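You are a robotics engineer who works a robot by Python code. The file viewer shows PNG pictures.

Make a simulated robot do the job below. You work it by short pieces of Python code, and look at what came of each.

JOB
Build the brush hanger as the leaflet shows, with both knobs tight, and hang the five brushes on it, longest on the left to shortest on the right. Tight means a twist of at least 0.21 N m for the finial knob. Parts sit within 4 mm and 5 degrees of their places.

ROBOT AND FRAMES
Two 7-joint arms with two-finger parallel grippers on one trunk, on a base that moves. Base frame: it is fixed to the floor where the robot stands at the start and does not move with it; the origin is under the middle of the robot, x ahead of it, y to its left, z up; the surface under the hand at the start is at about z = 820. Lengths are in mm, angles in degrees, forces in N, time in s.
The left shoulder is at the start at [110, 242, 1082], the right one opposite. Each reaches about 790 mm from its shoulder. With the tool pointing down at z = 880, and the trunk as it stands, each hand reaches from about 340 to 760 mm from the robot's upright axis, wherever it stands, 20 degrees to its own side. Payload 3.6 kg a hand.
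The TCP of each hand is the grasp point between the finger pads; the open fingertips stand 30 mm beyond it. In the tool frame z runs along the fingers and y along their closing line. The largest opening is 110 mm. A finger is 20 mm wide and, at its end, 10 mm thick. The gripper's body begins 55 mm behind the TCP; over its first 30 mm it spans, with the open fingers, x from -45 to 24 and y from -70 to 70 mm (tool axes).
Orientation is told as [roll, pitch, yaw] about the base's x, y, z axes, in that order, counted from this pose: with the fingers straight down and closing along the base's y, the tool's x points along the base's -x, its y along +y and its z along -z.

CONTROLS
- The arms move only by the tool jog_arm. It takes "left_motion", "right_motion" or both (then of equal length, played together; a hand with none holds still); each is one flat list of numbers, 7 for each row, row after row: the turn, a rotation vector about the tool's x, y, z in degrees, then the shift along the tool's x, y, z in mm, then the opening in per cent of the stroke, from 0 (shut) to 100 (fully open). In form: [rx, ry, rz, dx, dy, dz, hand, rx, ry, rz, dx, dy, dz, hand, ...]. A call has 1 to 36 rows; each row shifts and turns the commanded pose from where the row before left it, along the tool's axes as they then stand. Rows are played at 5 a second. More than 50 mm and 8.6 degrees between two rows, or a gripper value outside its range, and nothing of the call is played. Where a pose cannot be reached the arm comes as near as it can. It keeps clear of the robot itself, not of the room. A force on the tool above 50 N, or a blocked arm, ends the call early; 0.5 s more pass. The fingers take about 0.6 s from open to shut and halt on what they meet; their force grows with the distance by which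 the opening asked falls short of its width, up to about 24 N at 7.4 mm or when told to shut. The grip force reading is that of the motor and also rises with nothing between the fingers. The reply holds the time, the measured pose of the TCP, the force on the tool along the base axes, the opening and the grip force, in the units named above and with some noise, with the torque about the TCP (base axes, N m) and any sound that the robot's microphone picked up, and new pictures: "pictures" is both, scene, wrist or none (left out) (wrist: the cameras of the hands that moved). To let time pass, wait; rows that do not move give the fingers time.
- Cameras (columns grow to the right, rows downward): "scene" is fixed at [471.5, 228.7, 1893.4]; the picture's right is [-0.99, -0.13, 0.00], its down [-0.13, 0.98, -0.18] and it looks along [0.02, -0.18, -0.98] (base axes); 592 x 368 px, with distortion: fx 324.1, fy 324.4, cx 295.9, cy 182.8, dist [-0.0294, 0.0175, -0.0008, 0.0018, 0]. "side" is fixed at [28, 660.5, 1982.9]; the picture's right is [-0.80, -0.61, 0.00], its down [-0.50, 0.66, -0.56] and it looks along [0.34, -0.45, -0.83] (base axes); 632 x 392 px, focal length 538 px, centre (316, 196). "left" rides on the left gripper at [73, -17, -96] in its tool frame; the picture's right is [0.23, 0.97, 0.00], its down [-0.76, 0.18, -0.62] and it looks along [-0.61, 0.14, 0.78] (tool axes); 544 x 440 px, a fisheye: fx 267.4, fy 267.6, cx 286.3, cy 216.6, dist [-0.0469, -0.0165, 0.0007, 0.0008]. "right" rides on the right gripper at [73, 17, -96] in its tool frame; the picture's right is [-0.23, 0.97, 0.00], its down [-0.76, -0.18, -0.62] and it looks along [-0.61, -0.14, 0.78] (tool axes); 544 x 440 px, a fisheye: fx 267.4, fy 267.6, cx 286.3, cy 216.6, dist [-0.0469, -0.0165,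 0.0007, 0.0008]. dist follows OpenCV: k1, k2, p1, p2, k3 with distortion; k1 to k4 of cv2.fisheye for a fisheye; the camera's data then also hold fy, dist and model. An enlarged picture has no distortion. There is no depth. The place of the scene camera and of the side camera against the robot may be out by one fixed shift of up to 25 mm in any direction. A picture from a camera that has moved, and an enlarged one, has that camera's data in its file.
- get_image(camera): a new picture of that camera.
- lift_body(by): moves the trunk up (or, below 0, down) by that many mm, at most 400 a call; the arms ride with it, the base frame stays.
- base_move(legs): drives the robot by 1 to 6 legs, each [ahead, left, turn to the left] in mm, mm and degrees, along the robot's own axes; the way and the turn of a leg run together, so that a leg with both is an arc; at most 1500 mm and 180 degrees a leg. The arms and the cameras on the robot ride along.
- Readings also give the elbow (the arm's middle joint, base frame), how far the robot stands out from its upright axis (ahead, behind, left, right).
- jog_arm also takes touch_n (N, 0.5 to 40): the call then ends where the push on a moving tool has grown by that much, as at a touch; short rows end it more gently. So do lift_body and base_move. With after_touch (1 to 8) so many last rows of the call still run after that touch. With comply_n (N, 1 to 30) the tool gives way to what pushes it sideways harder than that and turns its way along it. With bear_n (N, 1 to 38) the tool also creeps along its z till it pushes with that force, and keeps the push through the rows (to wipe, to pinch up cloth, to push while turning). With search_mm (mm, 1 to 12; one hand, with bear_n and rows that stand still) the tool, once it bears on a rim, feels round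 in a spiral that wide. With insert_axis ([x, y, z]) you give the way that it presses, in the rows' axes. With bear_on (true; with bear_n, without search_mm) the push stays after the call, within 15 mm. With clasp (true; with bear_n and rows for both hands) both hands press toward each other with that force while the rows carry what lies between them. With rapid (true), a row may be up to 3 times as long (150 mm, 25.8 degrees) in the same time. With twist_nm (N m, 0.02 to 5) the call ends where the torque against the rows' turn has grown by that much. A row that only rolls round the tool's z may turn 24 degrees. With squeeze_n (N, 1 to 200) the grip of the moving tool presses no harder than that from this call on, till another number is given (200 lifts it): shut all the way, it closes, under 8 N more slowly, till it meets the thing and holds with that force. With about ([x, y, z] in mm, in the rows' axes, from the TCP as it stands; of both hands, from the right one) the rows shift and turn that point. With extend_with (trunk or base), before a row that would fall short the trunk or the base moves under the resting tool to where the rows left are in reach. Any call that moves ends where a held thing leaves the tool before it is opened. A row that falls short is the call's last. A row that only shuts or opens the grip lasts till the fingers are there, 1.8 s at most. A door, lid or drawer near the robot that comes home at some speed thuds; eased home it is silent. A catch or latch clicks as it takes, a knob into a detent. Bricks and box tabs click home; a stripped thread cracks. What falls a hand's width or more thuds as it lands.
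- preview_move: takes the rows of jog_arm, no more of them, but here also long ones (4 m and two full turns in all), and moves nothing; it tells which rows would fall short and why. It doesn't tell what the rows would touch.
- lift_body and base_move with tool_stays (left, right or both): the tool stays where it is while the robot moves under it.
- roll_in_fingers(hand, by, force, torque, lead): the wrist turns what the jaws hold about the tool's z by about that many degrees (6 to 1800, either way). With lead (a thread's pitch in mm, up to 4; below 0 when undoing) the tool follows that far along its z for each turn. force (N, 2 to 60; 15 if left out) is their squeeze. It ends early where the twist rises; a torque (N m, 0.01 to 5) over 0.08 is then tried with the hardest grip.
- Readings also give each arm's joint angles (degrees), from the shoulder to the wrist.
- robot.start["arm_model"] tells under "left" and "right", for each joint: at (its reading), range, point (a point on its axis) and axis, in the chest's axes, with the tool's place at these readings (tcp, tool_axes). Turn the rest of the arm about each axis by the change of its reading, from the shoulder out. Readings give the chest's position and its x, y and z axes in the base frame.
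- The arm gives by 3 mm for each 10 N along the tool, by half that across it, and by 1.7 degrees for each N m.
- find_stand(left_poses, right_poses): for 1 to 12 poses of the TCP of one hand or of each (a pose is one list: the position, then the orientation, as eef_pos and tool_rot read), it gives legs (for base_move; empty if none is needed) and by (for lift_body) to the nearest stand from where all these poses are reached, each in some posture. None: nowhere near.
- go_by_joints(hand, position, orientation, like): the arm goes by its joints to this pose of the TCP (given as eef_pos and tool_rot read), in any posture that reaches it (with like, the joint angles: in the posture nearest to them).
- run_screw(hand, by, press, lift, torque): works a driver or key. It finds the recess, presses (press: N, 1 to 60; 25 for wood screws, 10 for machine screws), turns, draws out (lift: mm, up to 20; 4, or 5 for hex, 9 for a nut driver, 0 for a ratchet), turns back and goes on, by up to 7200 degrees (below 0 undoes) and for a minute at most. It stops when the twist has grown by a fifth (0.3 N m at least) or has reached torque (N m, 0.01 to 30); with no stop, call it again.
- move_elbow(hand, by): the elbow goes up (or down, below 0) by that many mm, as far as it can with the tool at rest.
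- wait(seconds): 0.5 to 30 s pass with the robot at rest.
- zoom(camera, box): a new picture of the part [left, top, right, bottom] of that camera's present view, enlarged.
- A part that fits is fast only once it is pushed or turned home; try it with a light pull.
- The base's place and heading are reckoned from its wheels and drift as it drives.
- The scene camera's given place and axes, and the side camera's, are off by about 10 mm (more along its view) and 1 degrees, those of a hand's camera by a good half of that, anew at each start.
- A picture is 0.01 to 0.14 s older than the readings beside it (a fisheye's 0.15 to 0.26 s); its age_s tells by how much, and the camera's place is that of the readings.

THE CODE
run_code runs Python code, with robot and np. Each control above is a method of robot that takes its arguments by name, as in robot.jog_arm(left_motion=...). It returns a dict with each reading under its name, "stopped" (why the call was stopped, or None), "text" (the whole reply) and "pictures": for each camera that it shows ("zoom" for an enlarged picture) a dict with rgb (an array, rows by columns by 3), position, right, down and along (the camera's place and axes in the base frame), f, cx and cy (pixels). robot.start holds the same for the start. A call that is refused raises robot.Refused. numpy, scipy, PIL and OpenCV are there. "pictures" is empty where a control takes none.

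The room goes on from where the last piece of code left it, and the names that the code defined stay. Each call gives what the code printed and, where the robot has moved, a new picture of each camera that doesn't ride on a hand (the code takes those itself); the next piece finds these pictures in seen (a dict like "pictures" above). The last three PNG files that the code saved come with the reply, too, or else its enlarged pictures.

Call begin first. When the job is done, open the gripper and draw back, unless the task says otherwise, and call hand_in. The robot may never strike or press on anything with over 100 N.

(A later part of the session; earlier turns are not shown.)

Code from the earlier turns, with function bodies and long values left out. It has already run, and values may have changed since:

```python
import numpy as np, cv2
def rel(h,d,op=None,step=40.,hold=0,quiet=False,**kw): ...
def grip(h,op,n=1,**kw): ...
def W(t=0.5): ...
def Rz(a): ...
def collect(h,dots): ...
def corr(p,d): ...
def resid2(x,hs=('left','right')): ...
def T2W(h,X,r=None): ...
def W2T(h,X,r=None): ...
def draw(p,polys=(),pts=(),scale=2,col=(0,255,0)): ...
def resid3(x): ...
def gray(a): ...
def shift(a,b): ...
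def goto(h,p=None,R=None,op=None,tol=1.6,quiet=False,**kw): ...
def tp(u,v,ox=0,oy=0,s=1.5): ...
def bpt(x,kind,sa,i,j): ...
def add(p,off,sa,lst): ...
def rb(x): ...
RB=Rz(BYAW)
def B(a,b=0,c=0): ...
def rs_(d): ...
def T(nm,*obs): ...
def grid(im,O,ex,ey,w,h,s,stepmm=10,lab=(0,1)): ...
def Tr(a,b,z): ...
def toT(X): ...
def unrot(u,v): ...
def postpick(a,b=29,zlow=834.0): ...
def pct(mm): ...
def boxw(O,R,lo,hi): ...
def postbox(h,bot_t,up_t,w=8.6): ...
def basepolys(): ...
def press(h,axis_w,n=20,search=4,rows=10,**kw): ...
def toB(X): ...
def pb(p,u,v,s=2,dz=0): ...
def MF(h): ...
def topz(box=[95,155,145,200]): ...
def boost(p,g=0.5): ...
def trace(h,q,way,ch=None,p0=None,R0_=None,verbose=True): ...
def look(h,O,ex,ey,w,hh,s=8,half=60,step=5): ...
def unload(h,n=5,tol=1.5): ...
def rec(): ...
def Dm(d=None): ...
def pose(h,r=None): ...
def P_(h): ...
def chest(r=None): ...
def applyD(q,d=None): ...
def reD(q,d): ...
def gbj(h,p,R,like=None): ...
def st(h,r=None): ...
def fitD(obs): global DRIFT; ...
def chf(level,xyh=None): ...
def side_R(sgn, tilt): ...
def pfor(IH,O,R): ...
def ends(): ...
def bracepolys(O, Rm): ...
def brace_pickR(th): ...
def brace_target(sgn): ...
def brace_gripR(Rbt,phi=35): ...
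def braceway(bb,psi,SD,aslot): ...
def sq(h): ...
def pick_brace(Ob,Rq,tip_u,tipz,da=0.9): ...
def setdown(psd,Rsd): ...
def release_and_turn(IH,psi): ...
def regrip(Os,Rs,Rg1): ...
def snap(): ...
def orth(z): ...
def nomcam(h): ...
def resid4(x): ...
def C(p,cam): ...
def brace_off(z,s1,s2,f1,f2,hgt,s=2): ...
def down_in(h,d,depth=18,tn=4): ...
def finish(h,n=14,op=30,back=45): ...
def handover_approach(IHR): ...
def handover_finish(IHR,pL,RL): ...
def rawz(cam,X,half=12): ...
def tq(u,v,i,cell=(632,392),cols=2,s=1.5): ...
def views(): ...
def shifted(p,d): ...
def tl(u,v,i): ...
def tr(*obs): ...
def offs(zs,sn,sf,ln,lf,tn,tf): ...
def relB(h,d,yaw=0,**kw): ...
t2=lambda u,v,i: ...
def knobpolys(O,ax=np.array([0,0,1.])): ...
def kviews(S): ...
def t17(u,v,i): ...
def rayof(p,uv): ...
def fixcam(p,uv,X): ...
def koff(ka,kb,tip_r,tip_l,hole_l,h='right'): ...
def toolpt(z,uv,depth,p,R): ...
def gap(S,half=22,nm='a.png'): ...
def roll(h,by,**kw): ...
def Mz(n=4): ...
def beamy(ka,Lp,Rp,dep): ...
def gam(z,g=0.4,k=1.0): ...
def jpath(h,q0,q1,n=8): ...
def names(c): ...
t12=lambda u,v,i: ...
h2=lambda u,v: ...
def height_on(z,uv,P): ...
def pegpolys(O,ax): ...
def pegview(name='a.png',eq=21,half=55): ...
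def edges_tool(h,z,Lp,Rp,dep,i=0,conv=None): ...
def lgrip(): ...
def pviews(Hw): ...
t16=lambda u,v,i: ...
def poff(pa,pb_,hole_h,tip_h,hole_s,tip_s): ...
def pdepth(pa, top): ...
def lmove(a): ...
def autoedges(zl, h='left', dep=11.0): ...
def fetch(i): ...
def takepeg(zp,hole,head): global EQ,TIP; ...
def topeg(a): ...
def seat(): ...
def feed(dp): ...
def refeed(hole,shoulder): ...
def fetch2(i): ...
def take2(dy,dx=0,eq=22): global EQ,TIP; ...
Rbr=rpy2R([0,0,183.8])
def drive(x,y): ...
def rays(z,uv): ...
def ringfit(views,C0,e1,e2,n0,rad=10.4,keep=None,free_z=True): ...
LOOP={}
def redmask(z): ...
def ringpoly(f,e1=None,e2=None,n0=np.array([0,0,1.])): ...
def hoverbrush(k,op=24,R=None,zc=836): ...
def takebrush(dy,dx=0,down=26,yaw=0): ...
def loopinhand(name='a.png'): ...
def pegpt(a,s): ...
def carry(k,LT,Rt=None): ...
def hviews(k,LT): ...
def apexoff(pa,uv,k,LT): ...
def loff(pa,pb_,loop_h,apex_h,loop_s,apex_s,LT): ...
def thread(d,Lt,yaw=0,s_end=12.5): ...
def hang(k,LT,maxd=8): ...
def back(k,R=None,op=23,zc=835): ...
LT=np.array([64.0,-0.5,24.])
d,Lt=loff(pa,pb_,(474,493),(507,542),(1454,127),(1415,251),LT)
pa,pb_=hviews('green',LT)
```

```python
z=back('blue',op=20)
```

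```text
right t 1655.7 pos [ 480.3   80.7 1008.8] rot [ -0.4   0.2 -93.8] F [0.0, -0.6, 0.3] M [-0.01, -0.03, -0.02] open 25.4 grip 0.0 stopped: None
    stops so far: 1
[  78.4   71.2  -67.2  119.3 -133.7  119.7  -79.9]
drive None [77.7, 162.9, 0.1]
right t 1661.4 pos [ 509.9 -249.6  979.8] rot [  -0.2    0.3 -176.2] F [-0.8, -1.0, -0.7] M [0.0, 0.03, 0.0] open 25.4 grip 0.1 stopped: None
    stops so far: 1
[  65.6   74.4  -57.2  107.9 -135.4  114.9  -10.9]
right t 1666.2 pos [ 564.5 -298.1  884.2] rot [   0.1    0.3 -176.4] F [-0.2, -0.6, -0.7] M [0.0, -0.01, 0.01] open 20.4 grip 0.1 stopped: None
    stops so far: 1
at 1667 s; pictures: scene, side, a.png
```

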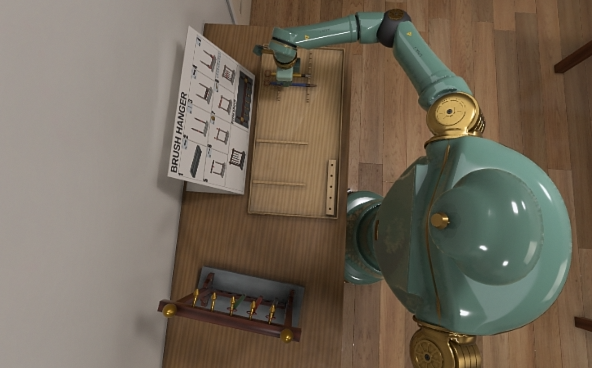

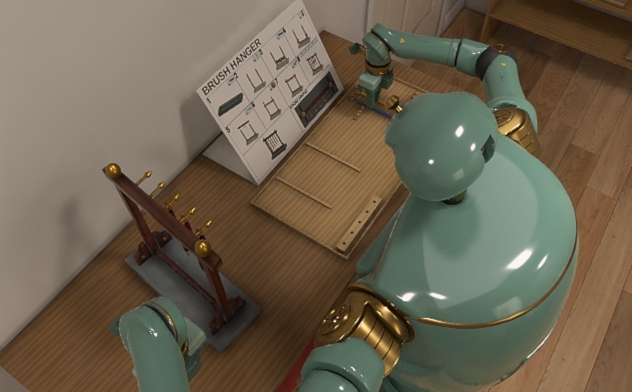

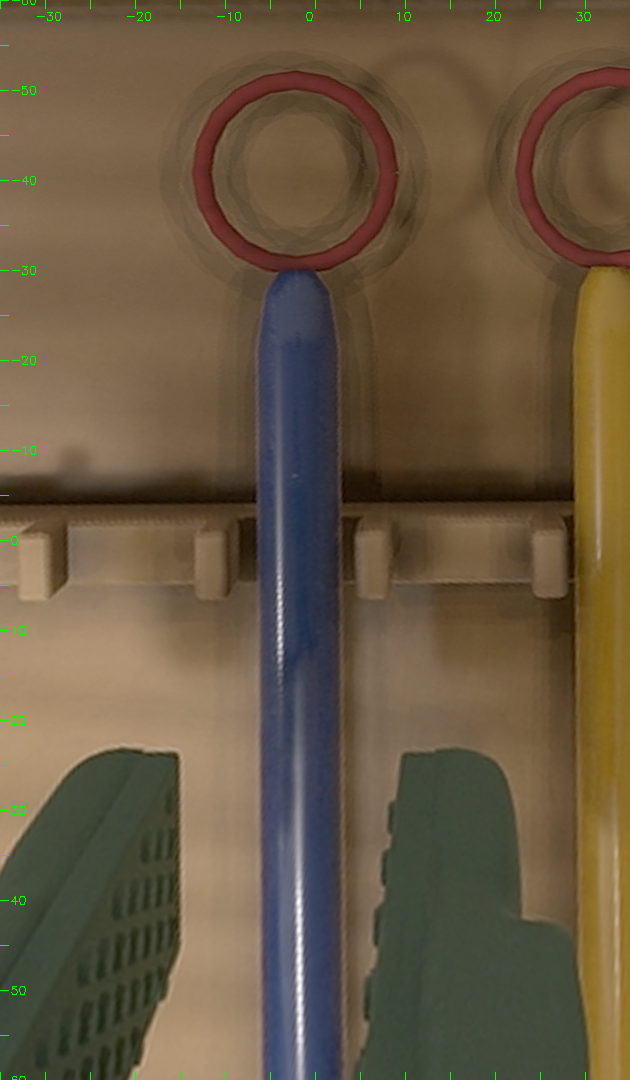

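```python
z=takebrush(-1.4,dx=1,down=26)
```

```text
right t 1669.3 pos [ 565.6 -297.   857.4] rot [   0.1    0.3 -176.4] F [0.2, 0.0, -0.4] M [-0.04, -0.03, 0.0] open 20.4 grip 0.1 stopped: None
    stops so far: 1
None
right t 1670.7 pos [ 565.3 -297.   857.3] rot [   0.1    0.2 -176.4] F [0.1, 0.1, 0.8] M [0.02, 0.0, 0.01] open 9.0 grip 6.2 stopped: None
    stops so far: 1
right t 1671.7 pos [ 565.3 -297.1  857.3] rot [   0.1    0.2 -176.4] F [-0.8, 0.9, 0.1] M [0.01, 0.01, 0.02] open 9.0 grip 5.9 stopped: None
    stops so far: 1
[ 0.16 -0.03 -0.35]
None
right t 1674.9 pos [ 556.9 -298.4  951.2] rot [  -0.3    0.4 -176.5] F [0.6, 0.4, 0.0] M [-0.01, 0.01, 0.01] open 9.0 grip 5.8 stopped: None
    stops so far: 1
at 1675 s; pictures: scene, side, a.png
```

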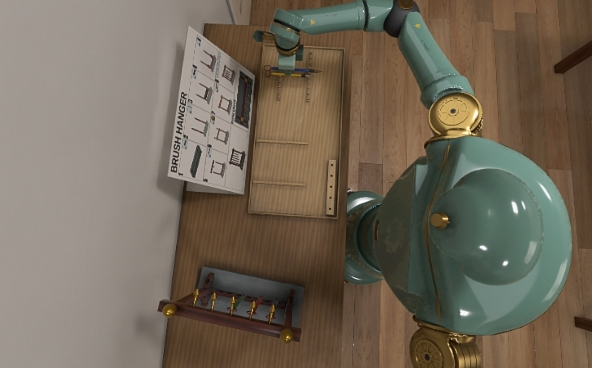

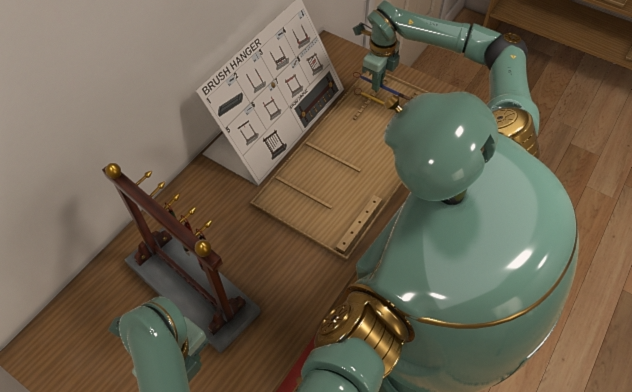

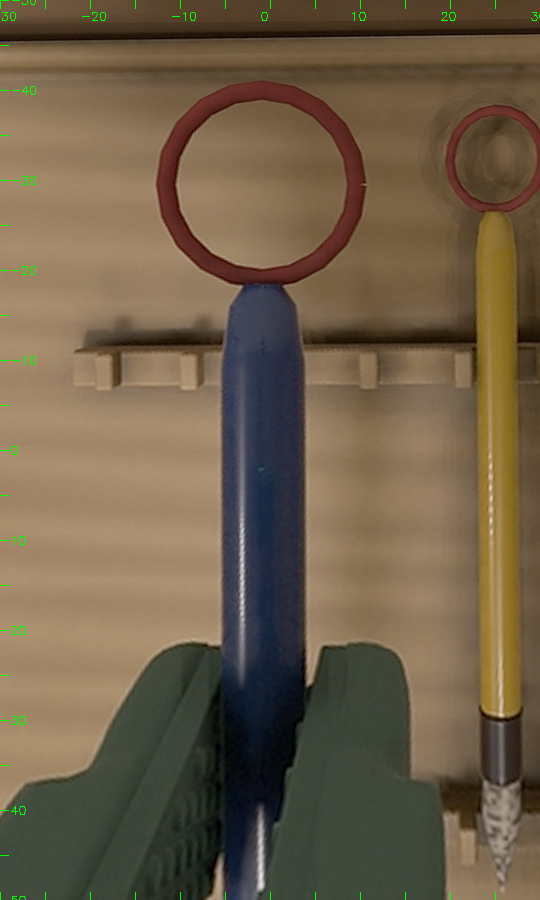

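```python
grip('right',0,n=3,squeeze_n=200); W(0.5); st('right')
LT=np.array([64.3,-0.9,22.5]); pa,pb_=carry('blue',LT,Rz(-8)@side_R(1,1.0))
```

```text
right t 1676.0 pos [ 556.8 -298.7  950.9] rot [  -0.3    0.4 -176.5] F [0.6, 0.3, 0.1] M [0.01, -0.02, -0.01] open 9.0 grip 5.8 stopped: None
    stops so far: 1
right t 1676.5 pos [ 556.8 -298.7  950.9] rot [  -0.3    0.4 -176.5] F [0.7, 0.0, -0.1] M [0.0, 0.01, 0.01] open 9.0 grip 5.8 stopped: None
    stops so far: 1
right t 1682.8 pos [ 490.8 -171.3 1009.9] rot [ -0.3   0.1 -93.7] F [0.1, -0.3, -0.6] M [0.02, 0.0, 0.02] open 9.0 grip 6.1 stopped: None
    stops so far: 1
[  78.4   70.   -66.8  118.9 -134.5  120.6  -80. ]
drive None [68.8, 409.8, 0.1]
every row is in reach
right t 1691.0 pos [ 613.2  297.3 1092.4] rot [ 17.1  89.1 -84.8] F [-0.5, -1.0, -0.2] M [-0.05, 0.01, 0.0] open 9.0 grip 5.3 stopped: None
    stops so far: 1
[ 44.   31.8 -24.4  94.9 -82.9  66.6 -77.8]
at 1692 s; pictures: scene, side, a.png
```

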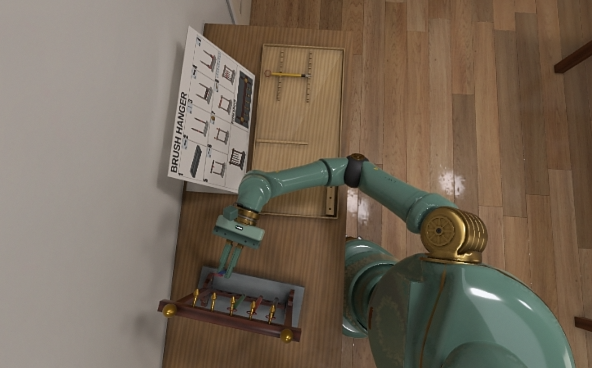

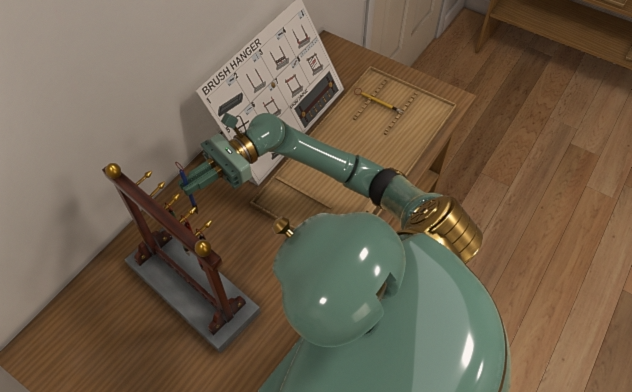

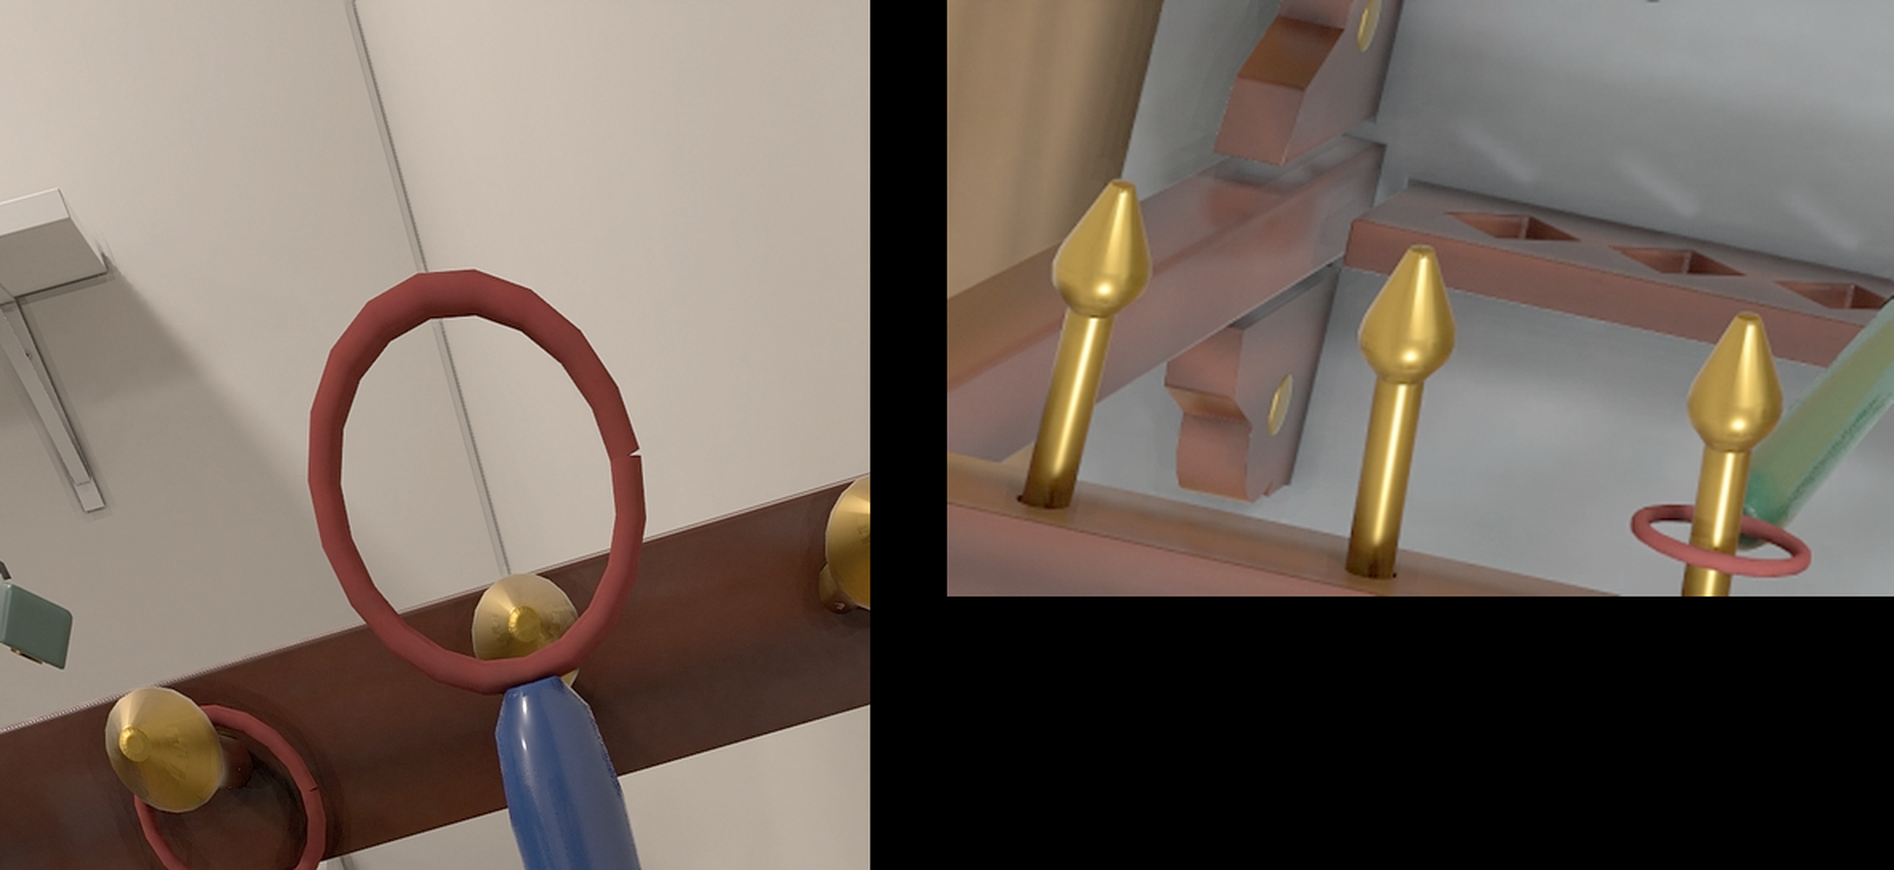

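```python
d=apexoff(pa,(523,623),'blue',LT); rel('right',RB@(d+[0,-10,1.5]),step=10,touch_n=3); W(0.5); pa,pb_=hviews('blue',LT)
```

```text
apex B [ 42.5 -52.8 294.7] apex-loop [ 0.3 34.8 -8.7]
right t 1692.9 pos [ 615.2  323.  1086.9] rot [ 16.   89.1 -85.9] F [0.7, 0.0, 0.2] M [0.04, -0.01, 0.0] open 9.0 grip 5.7 stopped: None
    stops so far: 1
at 1693 s; pictures: scene, side, a.png
```

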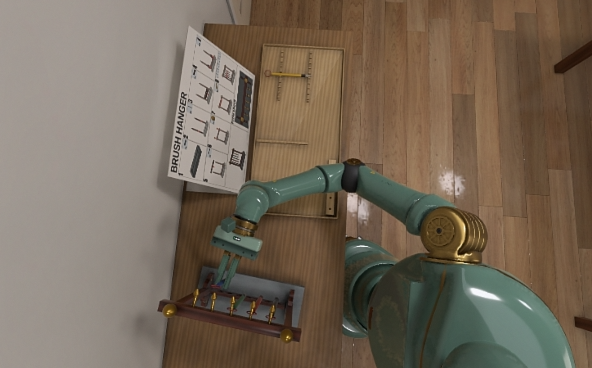

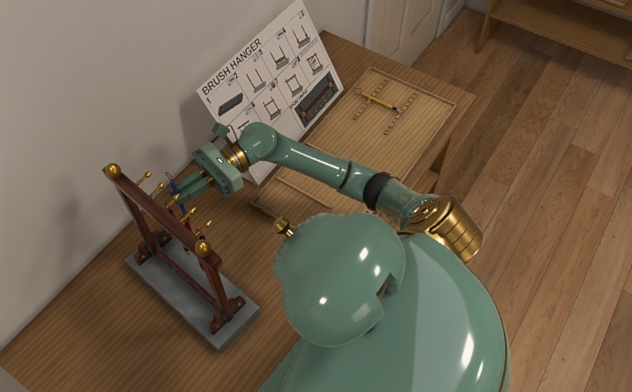

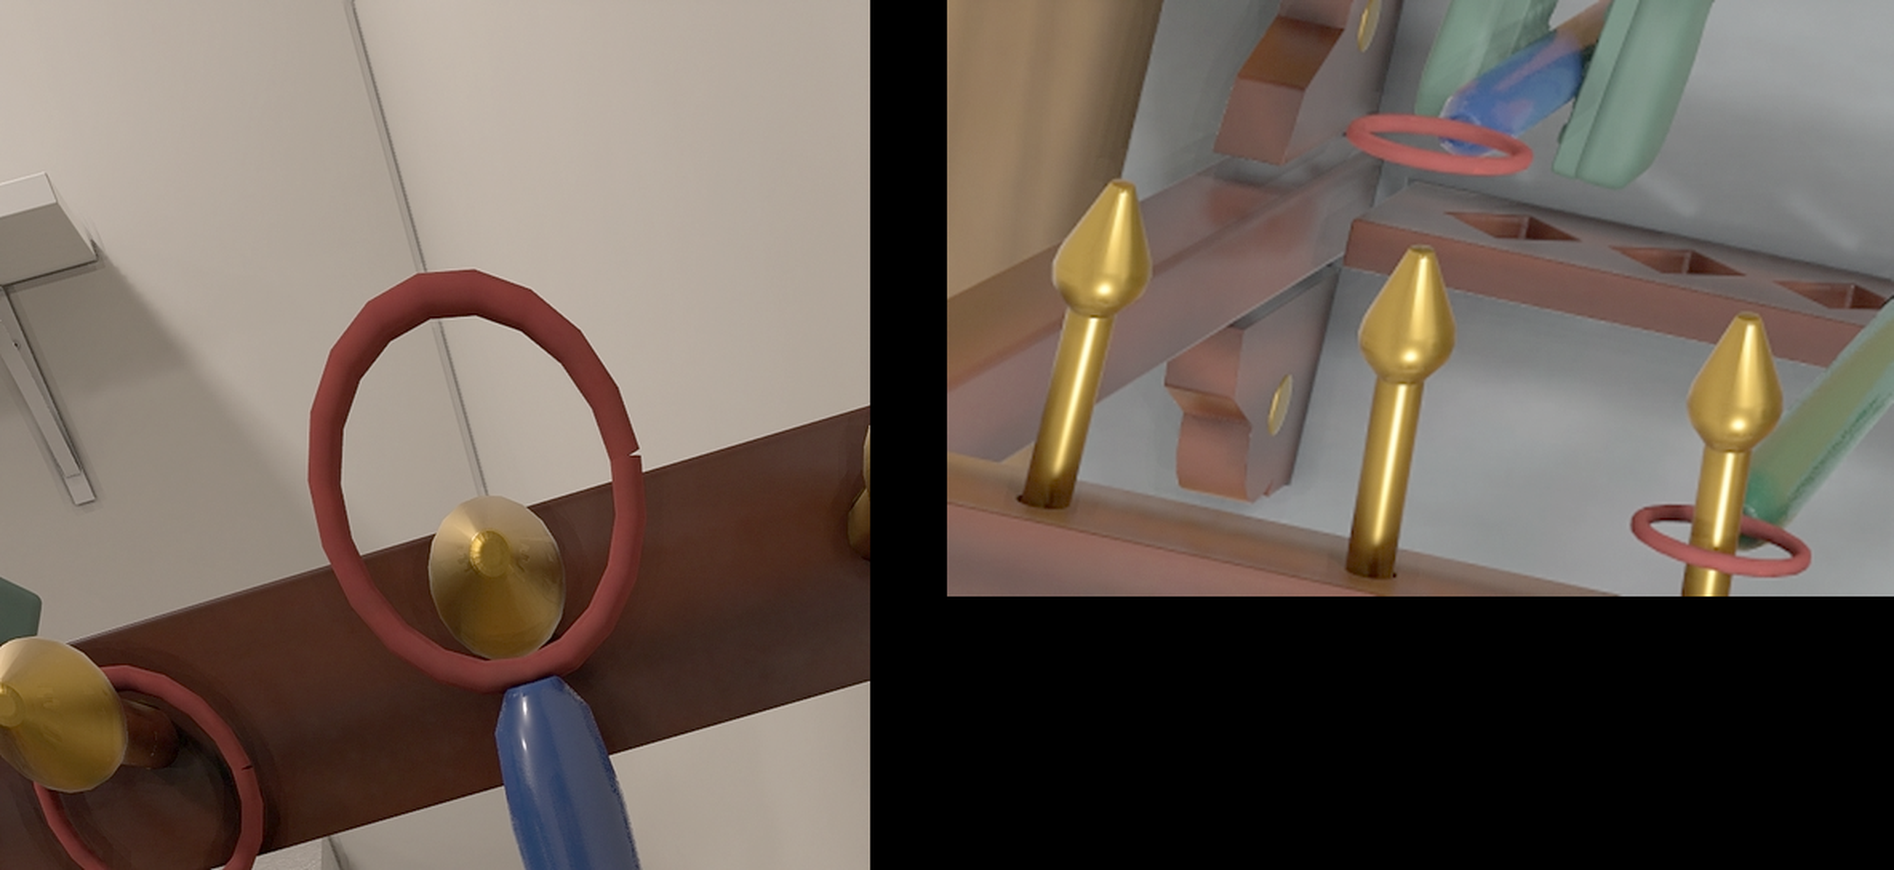

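```python
d,Lt=loff(pa,pb_,(477,481),(489,553),(1440,145),(1422,246),LT); r=thread(d,Lt,yaw=-3); pa,pb_=hviews('blue',LT)
```

```text
loop in tool [65.6 -1.  22.5] apex-loop (B) [-0.3 12.7 -3.9] res [0.4 0.4]
None [-0.17  0.31 -0.18]
at 1698 s; pictures: scene, side, a.png
```

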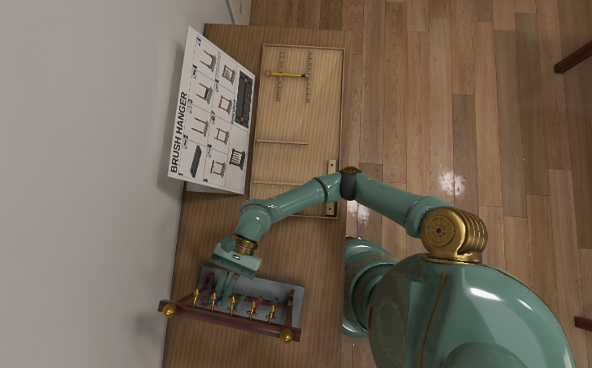

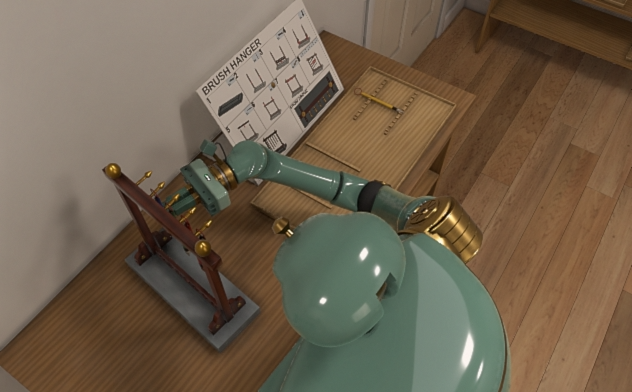

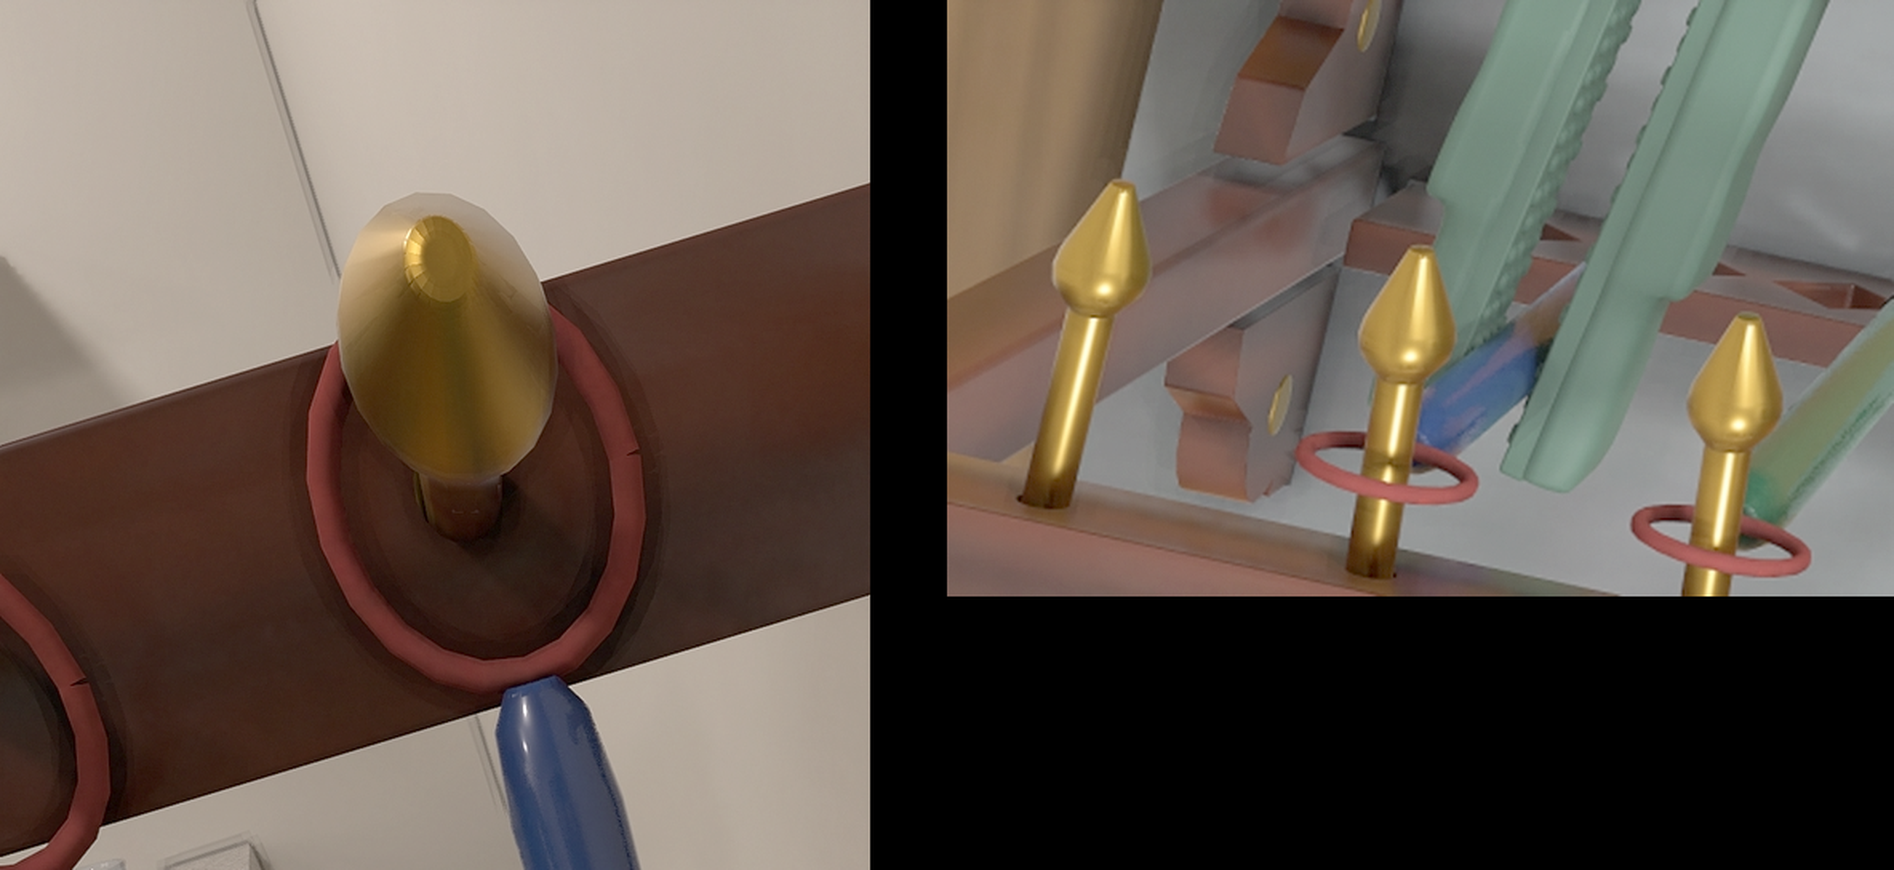

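```python
hang('blue',LT,maxd=8)
```

```text
lowered 3.0 stopped in row 9 (right hand): the force on the tool changed by as much as was asked; the commanded pose now lies on the row's line, as far along as the tool got [0.01 0.14 1.02]
right t 1701.7 pos [ 617.2  365.1 1071.9] rot [  -3.3   89.1 -108.2] F [-0.4, 0.0, 0.4] M [0.0, 0.0, -0.01] open 17.8 grip 0.0 stopped: None
    stops so far: 1
right t 1702.5 pos [ 616.7  365.1 1072.4] rot [  -4.1   89.  -109. ] F [1.2, 0.0, 0.2] M [-0.02, -0.01, 0.01] open 24.8 grip 0.0 stopped: None
    stops so far: 1
at 1707 s; pictures: scene, side, a.png
```

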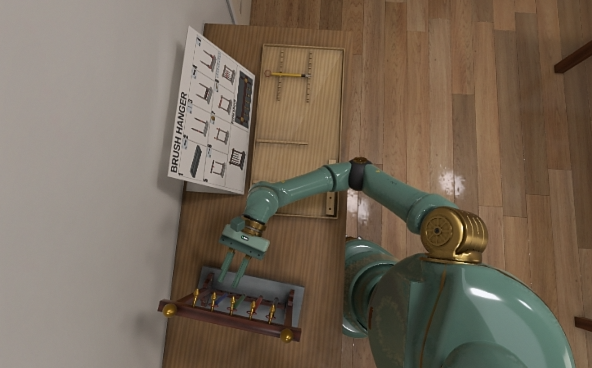

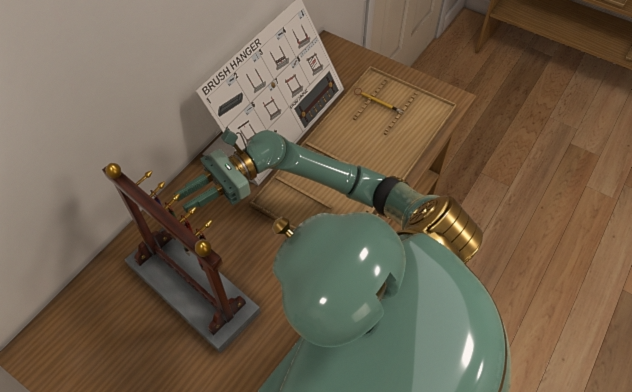

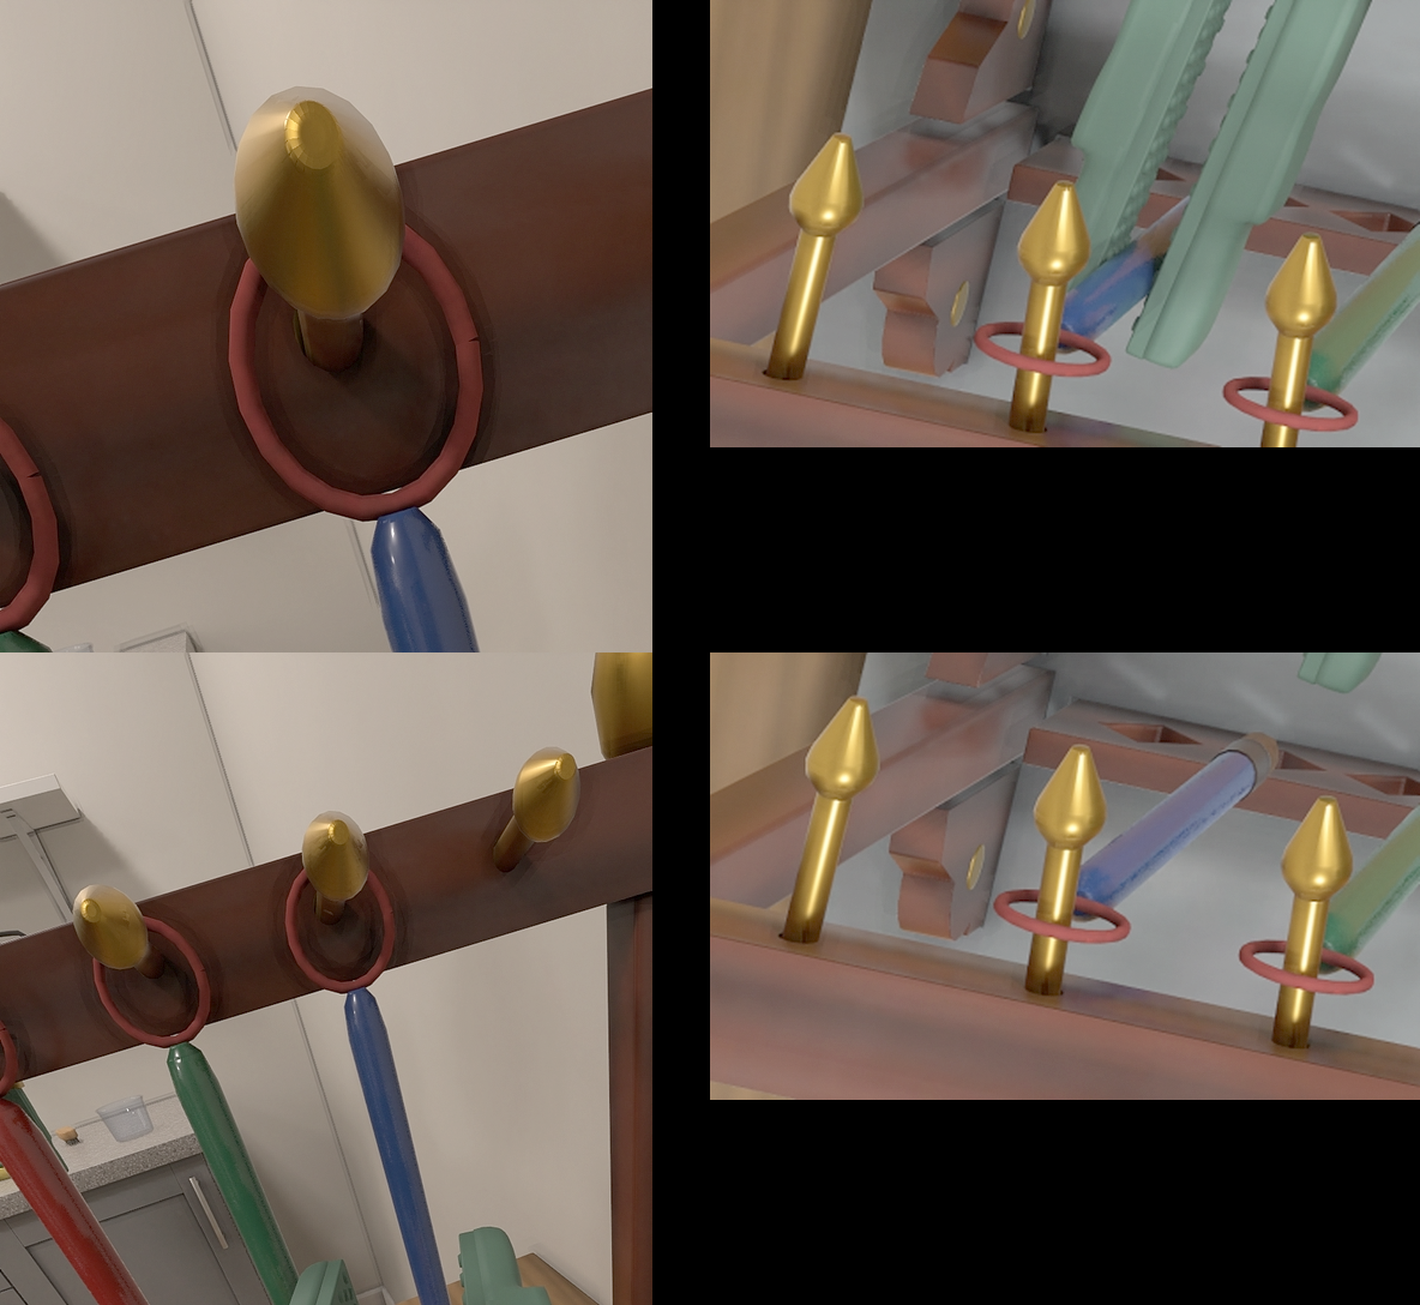

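```python
from scipy.spatial.transform import Rotation as _Rt
Ry_=Rbr@_Rt.from_rotvec([np.radians(-12),0,0]).as_matrix(); print(Ry_.round(3))
z=back('yellow',R=Ry_,op=17)
```

```text
[[ 1.    0.07  0.01]
 [ 0.07 -0.98 -0.21]
 [ 0.    0.21 -0.98]]
right t 1712.6 pos [ 480.5   81.1 1009.3] rot [ -0.1  -0.2 -93.5] F [-0.7, 0.7, 0.4] M [-0.01, 0.03, 0.01] open 24.8 grip 0.1 stopped: None
    stops so far: 1
[  80.2   69.6  -69.   120.1 -133.9  120.   -78.1]
drive None [87.4, 164.6, -0.1]
right t 1717.5 pos [ 509.9 -248.6  980. ] rot [   0.     0.  -176.2] F [0.4, 0.0, 0.0] M [0.02, -0.02, 0.0] open 24.8 grip 0.1 stopped: None
    stops so far: 1
[  66.5   76.   -58.9  108.8 -134.1  113.7  -10.4]
right t 1721.6 pos [ 569.5 -324.4  882. ] rot [  11.7   -0.1 -176.1] F [0.0, 0.8, 0.1] M [-0.02, -0.03, -0.02] open 16.8 grip 0.0 stopped: None
    stops so far: 1
at 1722 s; pictures: scene, side, a.png
```

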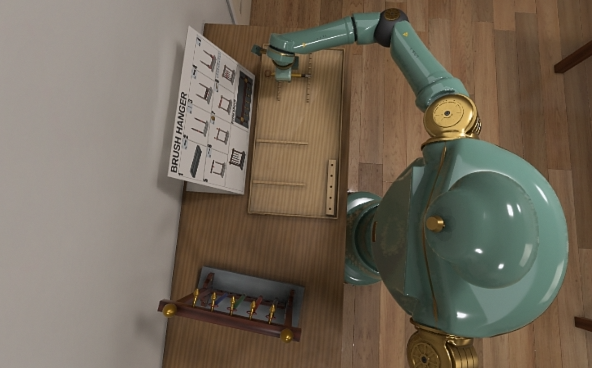

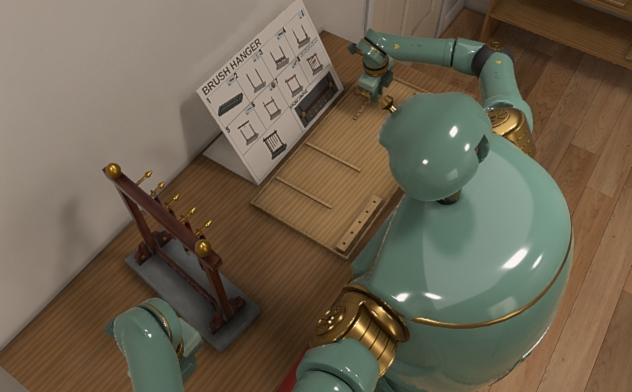

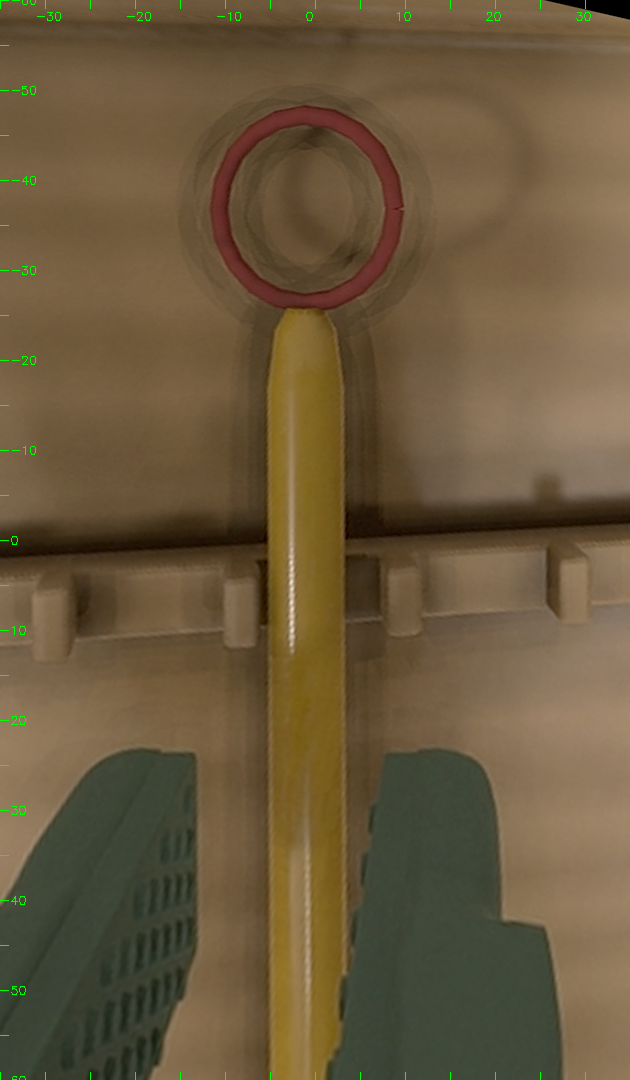

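```python
z=takebrush(-1.0,dx=-2,down=24)
```

```text
right t 1724.8 pos [ 565.9 -326.4  858. ] rot [  12.     0.2 -176.4] F [0.4, 0.1, 1.3] M [0.03, -0.07, -0.03] open 16.8 grip 0.1 stopped: None
    stops so far: 1
None
right t 1726.0 pos [ 568.8 -327.1  857.2] rot [  12.     0.1 -176.5] F [0.4, 0.5, -0.2] M [-0.02, 0.0, 0.0] open 7.9 grip 5.3 stopped: None
    stops so far: 1
right t 1727.0 pos [ 568.8 -326.9  857.1] rot [  12.     0.1 -176.4] F [0.1, 0.0, 0.4] M [0.01, -0.02, -0.01] open 7.9 grip 4.8 stopped: None
    stops so far: 1
[-0.2  -0.23 -0.14]
None
right t 1730.2 pos [ 556.2 -327.5  952.5] rot [  12.     0.1 -176.4] F [0.2, -0.3, 0.0] M [0.0, 0.0, 0.0] open 7.9 grip 4.8 stopped: None
    stops so far: 1
at 1731 s; pictures: scene, side, a.png
```

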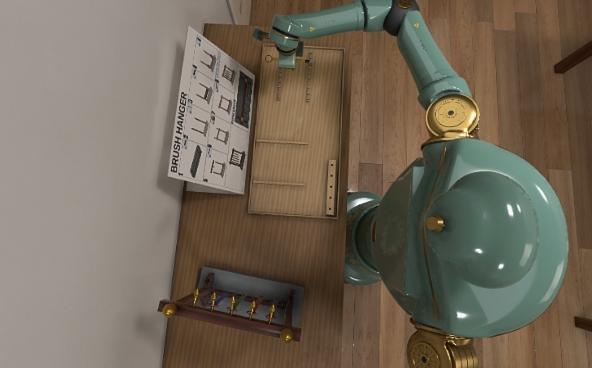

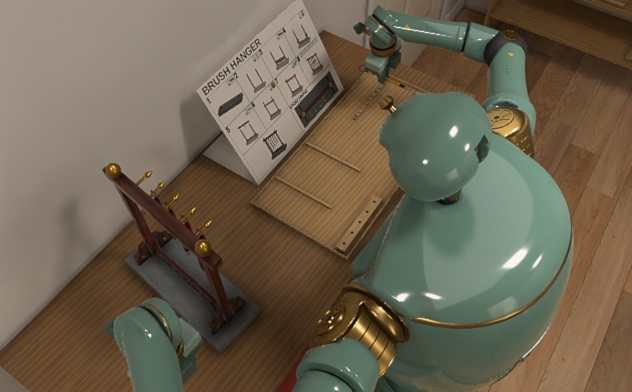

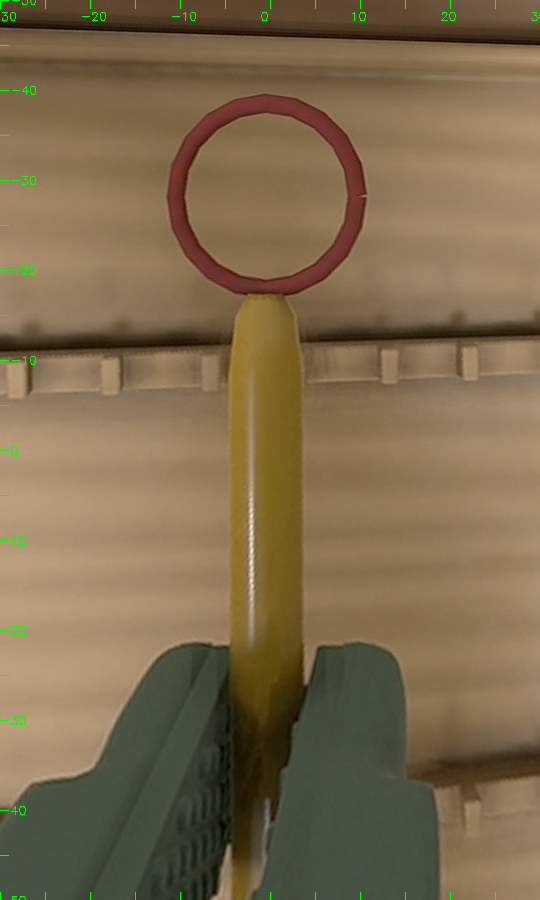

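```python
LT=np.array([63.5,-0.4,23.5]); pa,pb_=carry('yellow',LT,Rz(0)@side_R(1,1.0))
```

```text
right t 1737.3 pos [ 489.4 -171.1 1009.9] rot [ -0.2   0.2 -93.7] F [0.4, 0.6, -0.7] M [-0.01, 0.03, 0.03] open 7.9 grip 5.1 stopped: None
    stops so far: 1
[  77.6   71.9  -66.1  120.5 -133.6  119.8  -79.7]
drive None [64.1, 409.2, 0.9]
every row is in reach
right t 1744.8 pos [ 658.1  294.8 1094.1] rot [ -16.5   88.9 -110.5] F [-0.2, -0.2, 0.2] M [0.0, -0.01, -0.01] open 7.9 grip 4.8 stopped: None
    stops so far: 1
[ 57.2  27.2 -30.2  71.4 -79.5  82.9 -94.8]
at 1745 s; pictures: scene, side, a.png
```

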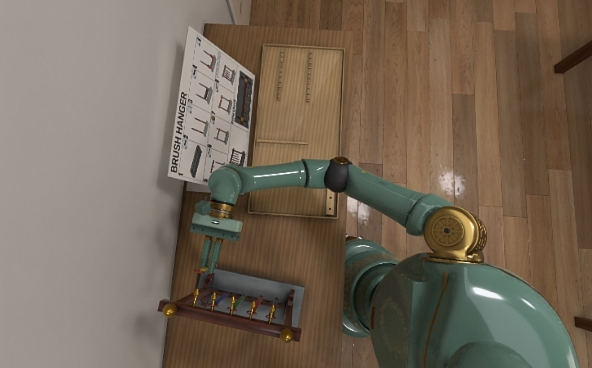

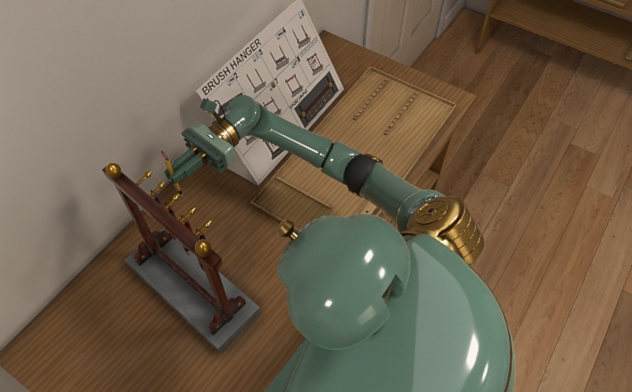

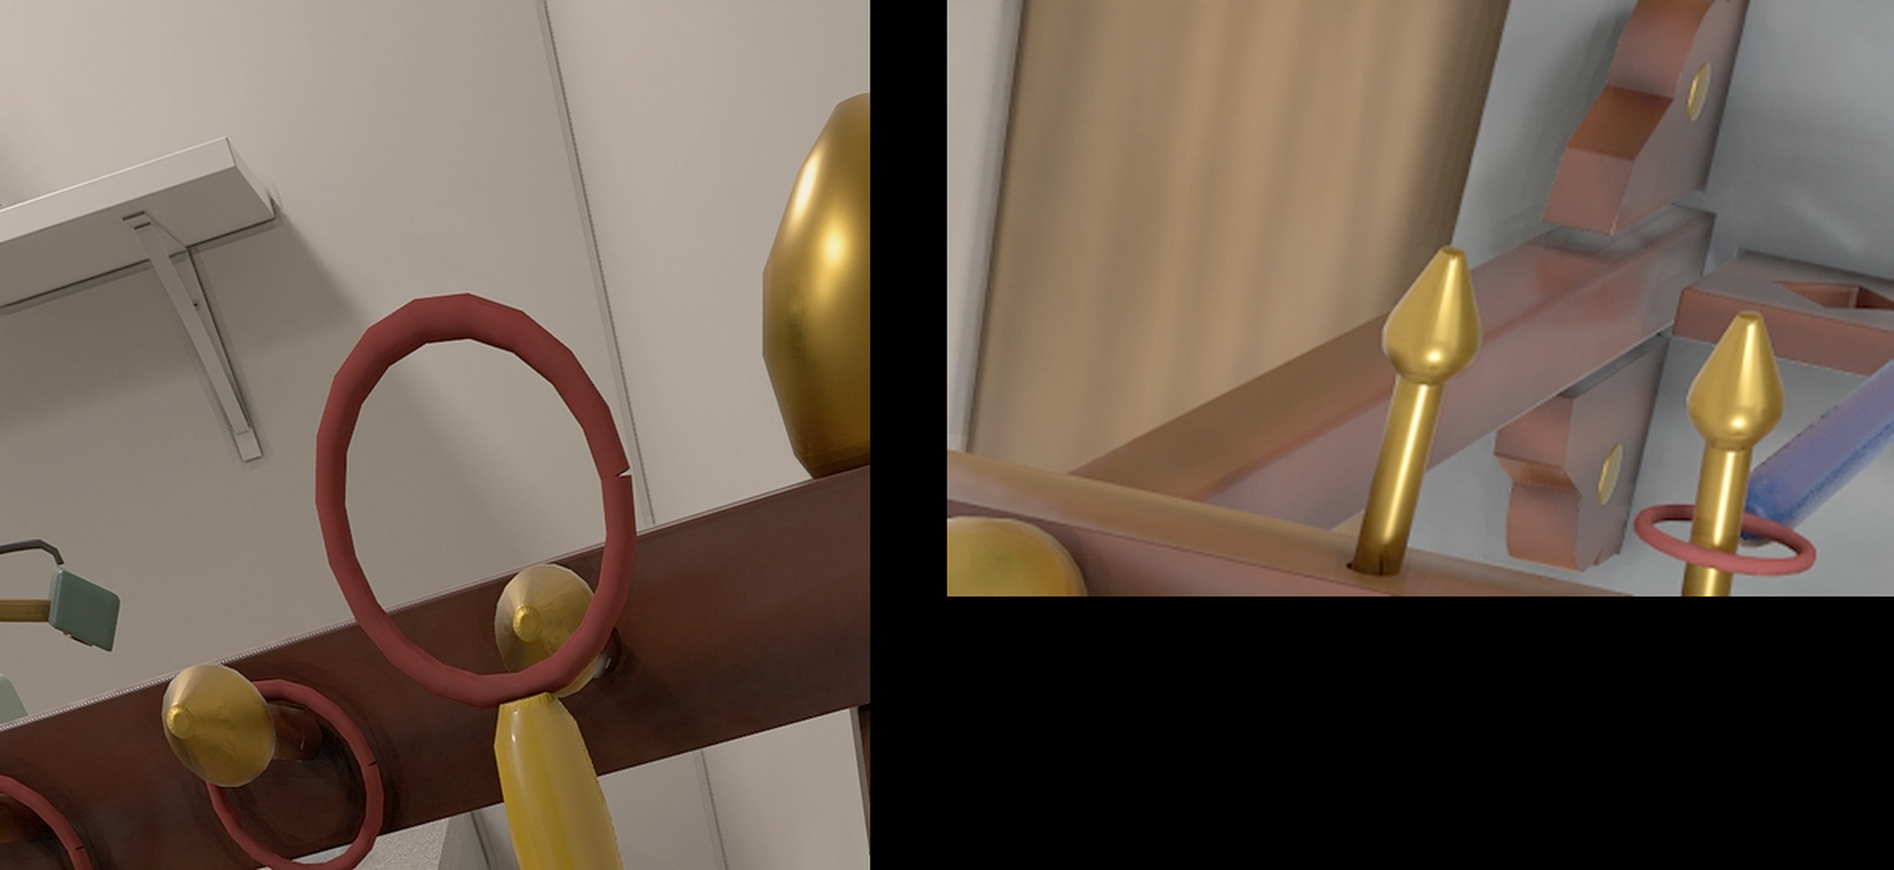

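```python
d=apexoff(pa,(527,622),'yellow',LT); rel('right',RB@(d+[0,-10,1.5]),step=10,touch_n=3); W(0.5); pa,pb_=hviews('yellow',LT)
```

```text
apex B [ 81.8 -52.8 295.8] apex-loop [-3.3 33.2 -8.4]
right t 1746.7 pos [ 657.1  319.  1083.8] rot [ -16.4   88.9 -110.5] F [0.4, -0.7, -0.7] M [-0.01, 0.01, 0.02] open 7.9 grip 5.9 stopped: None
    stops so far: 1
at 1747 s; pictures: scene, side, a.png
```

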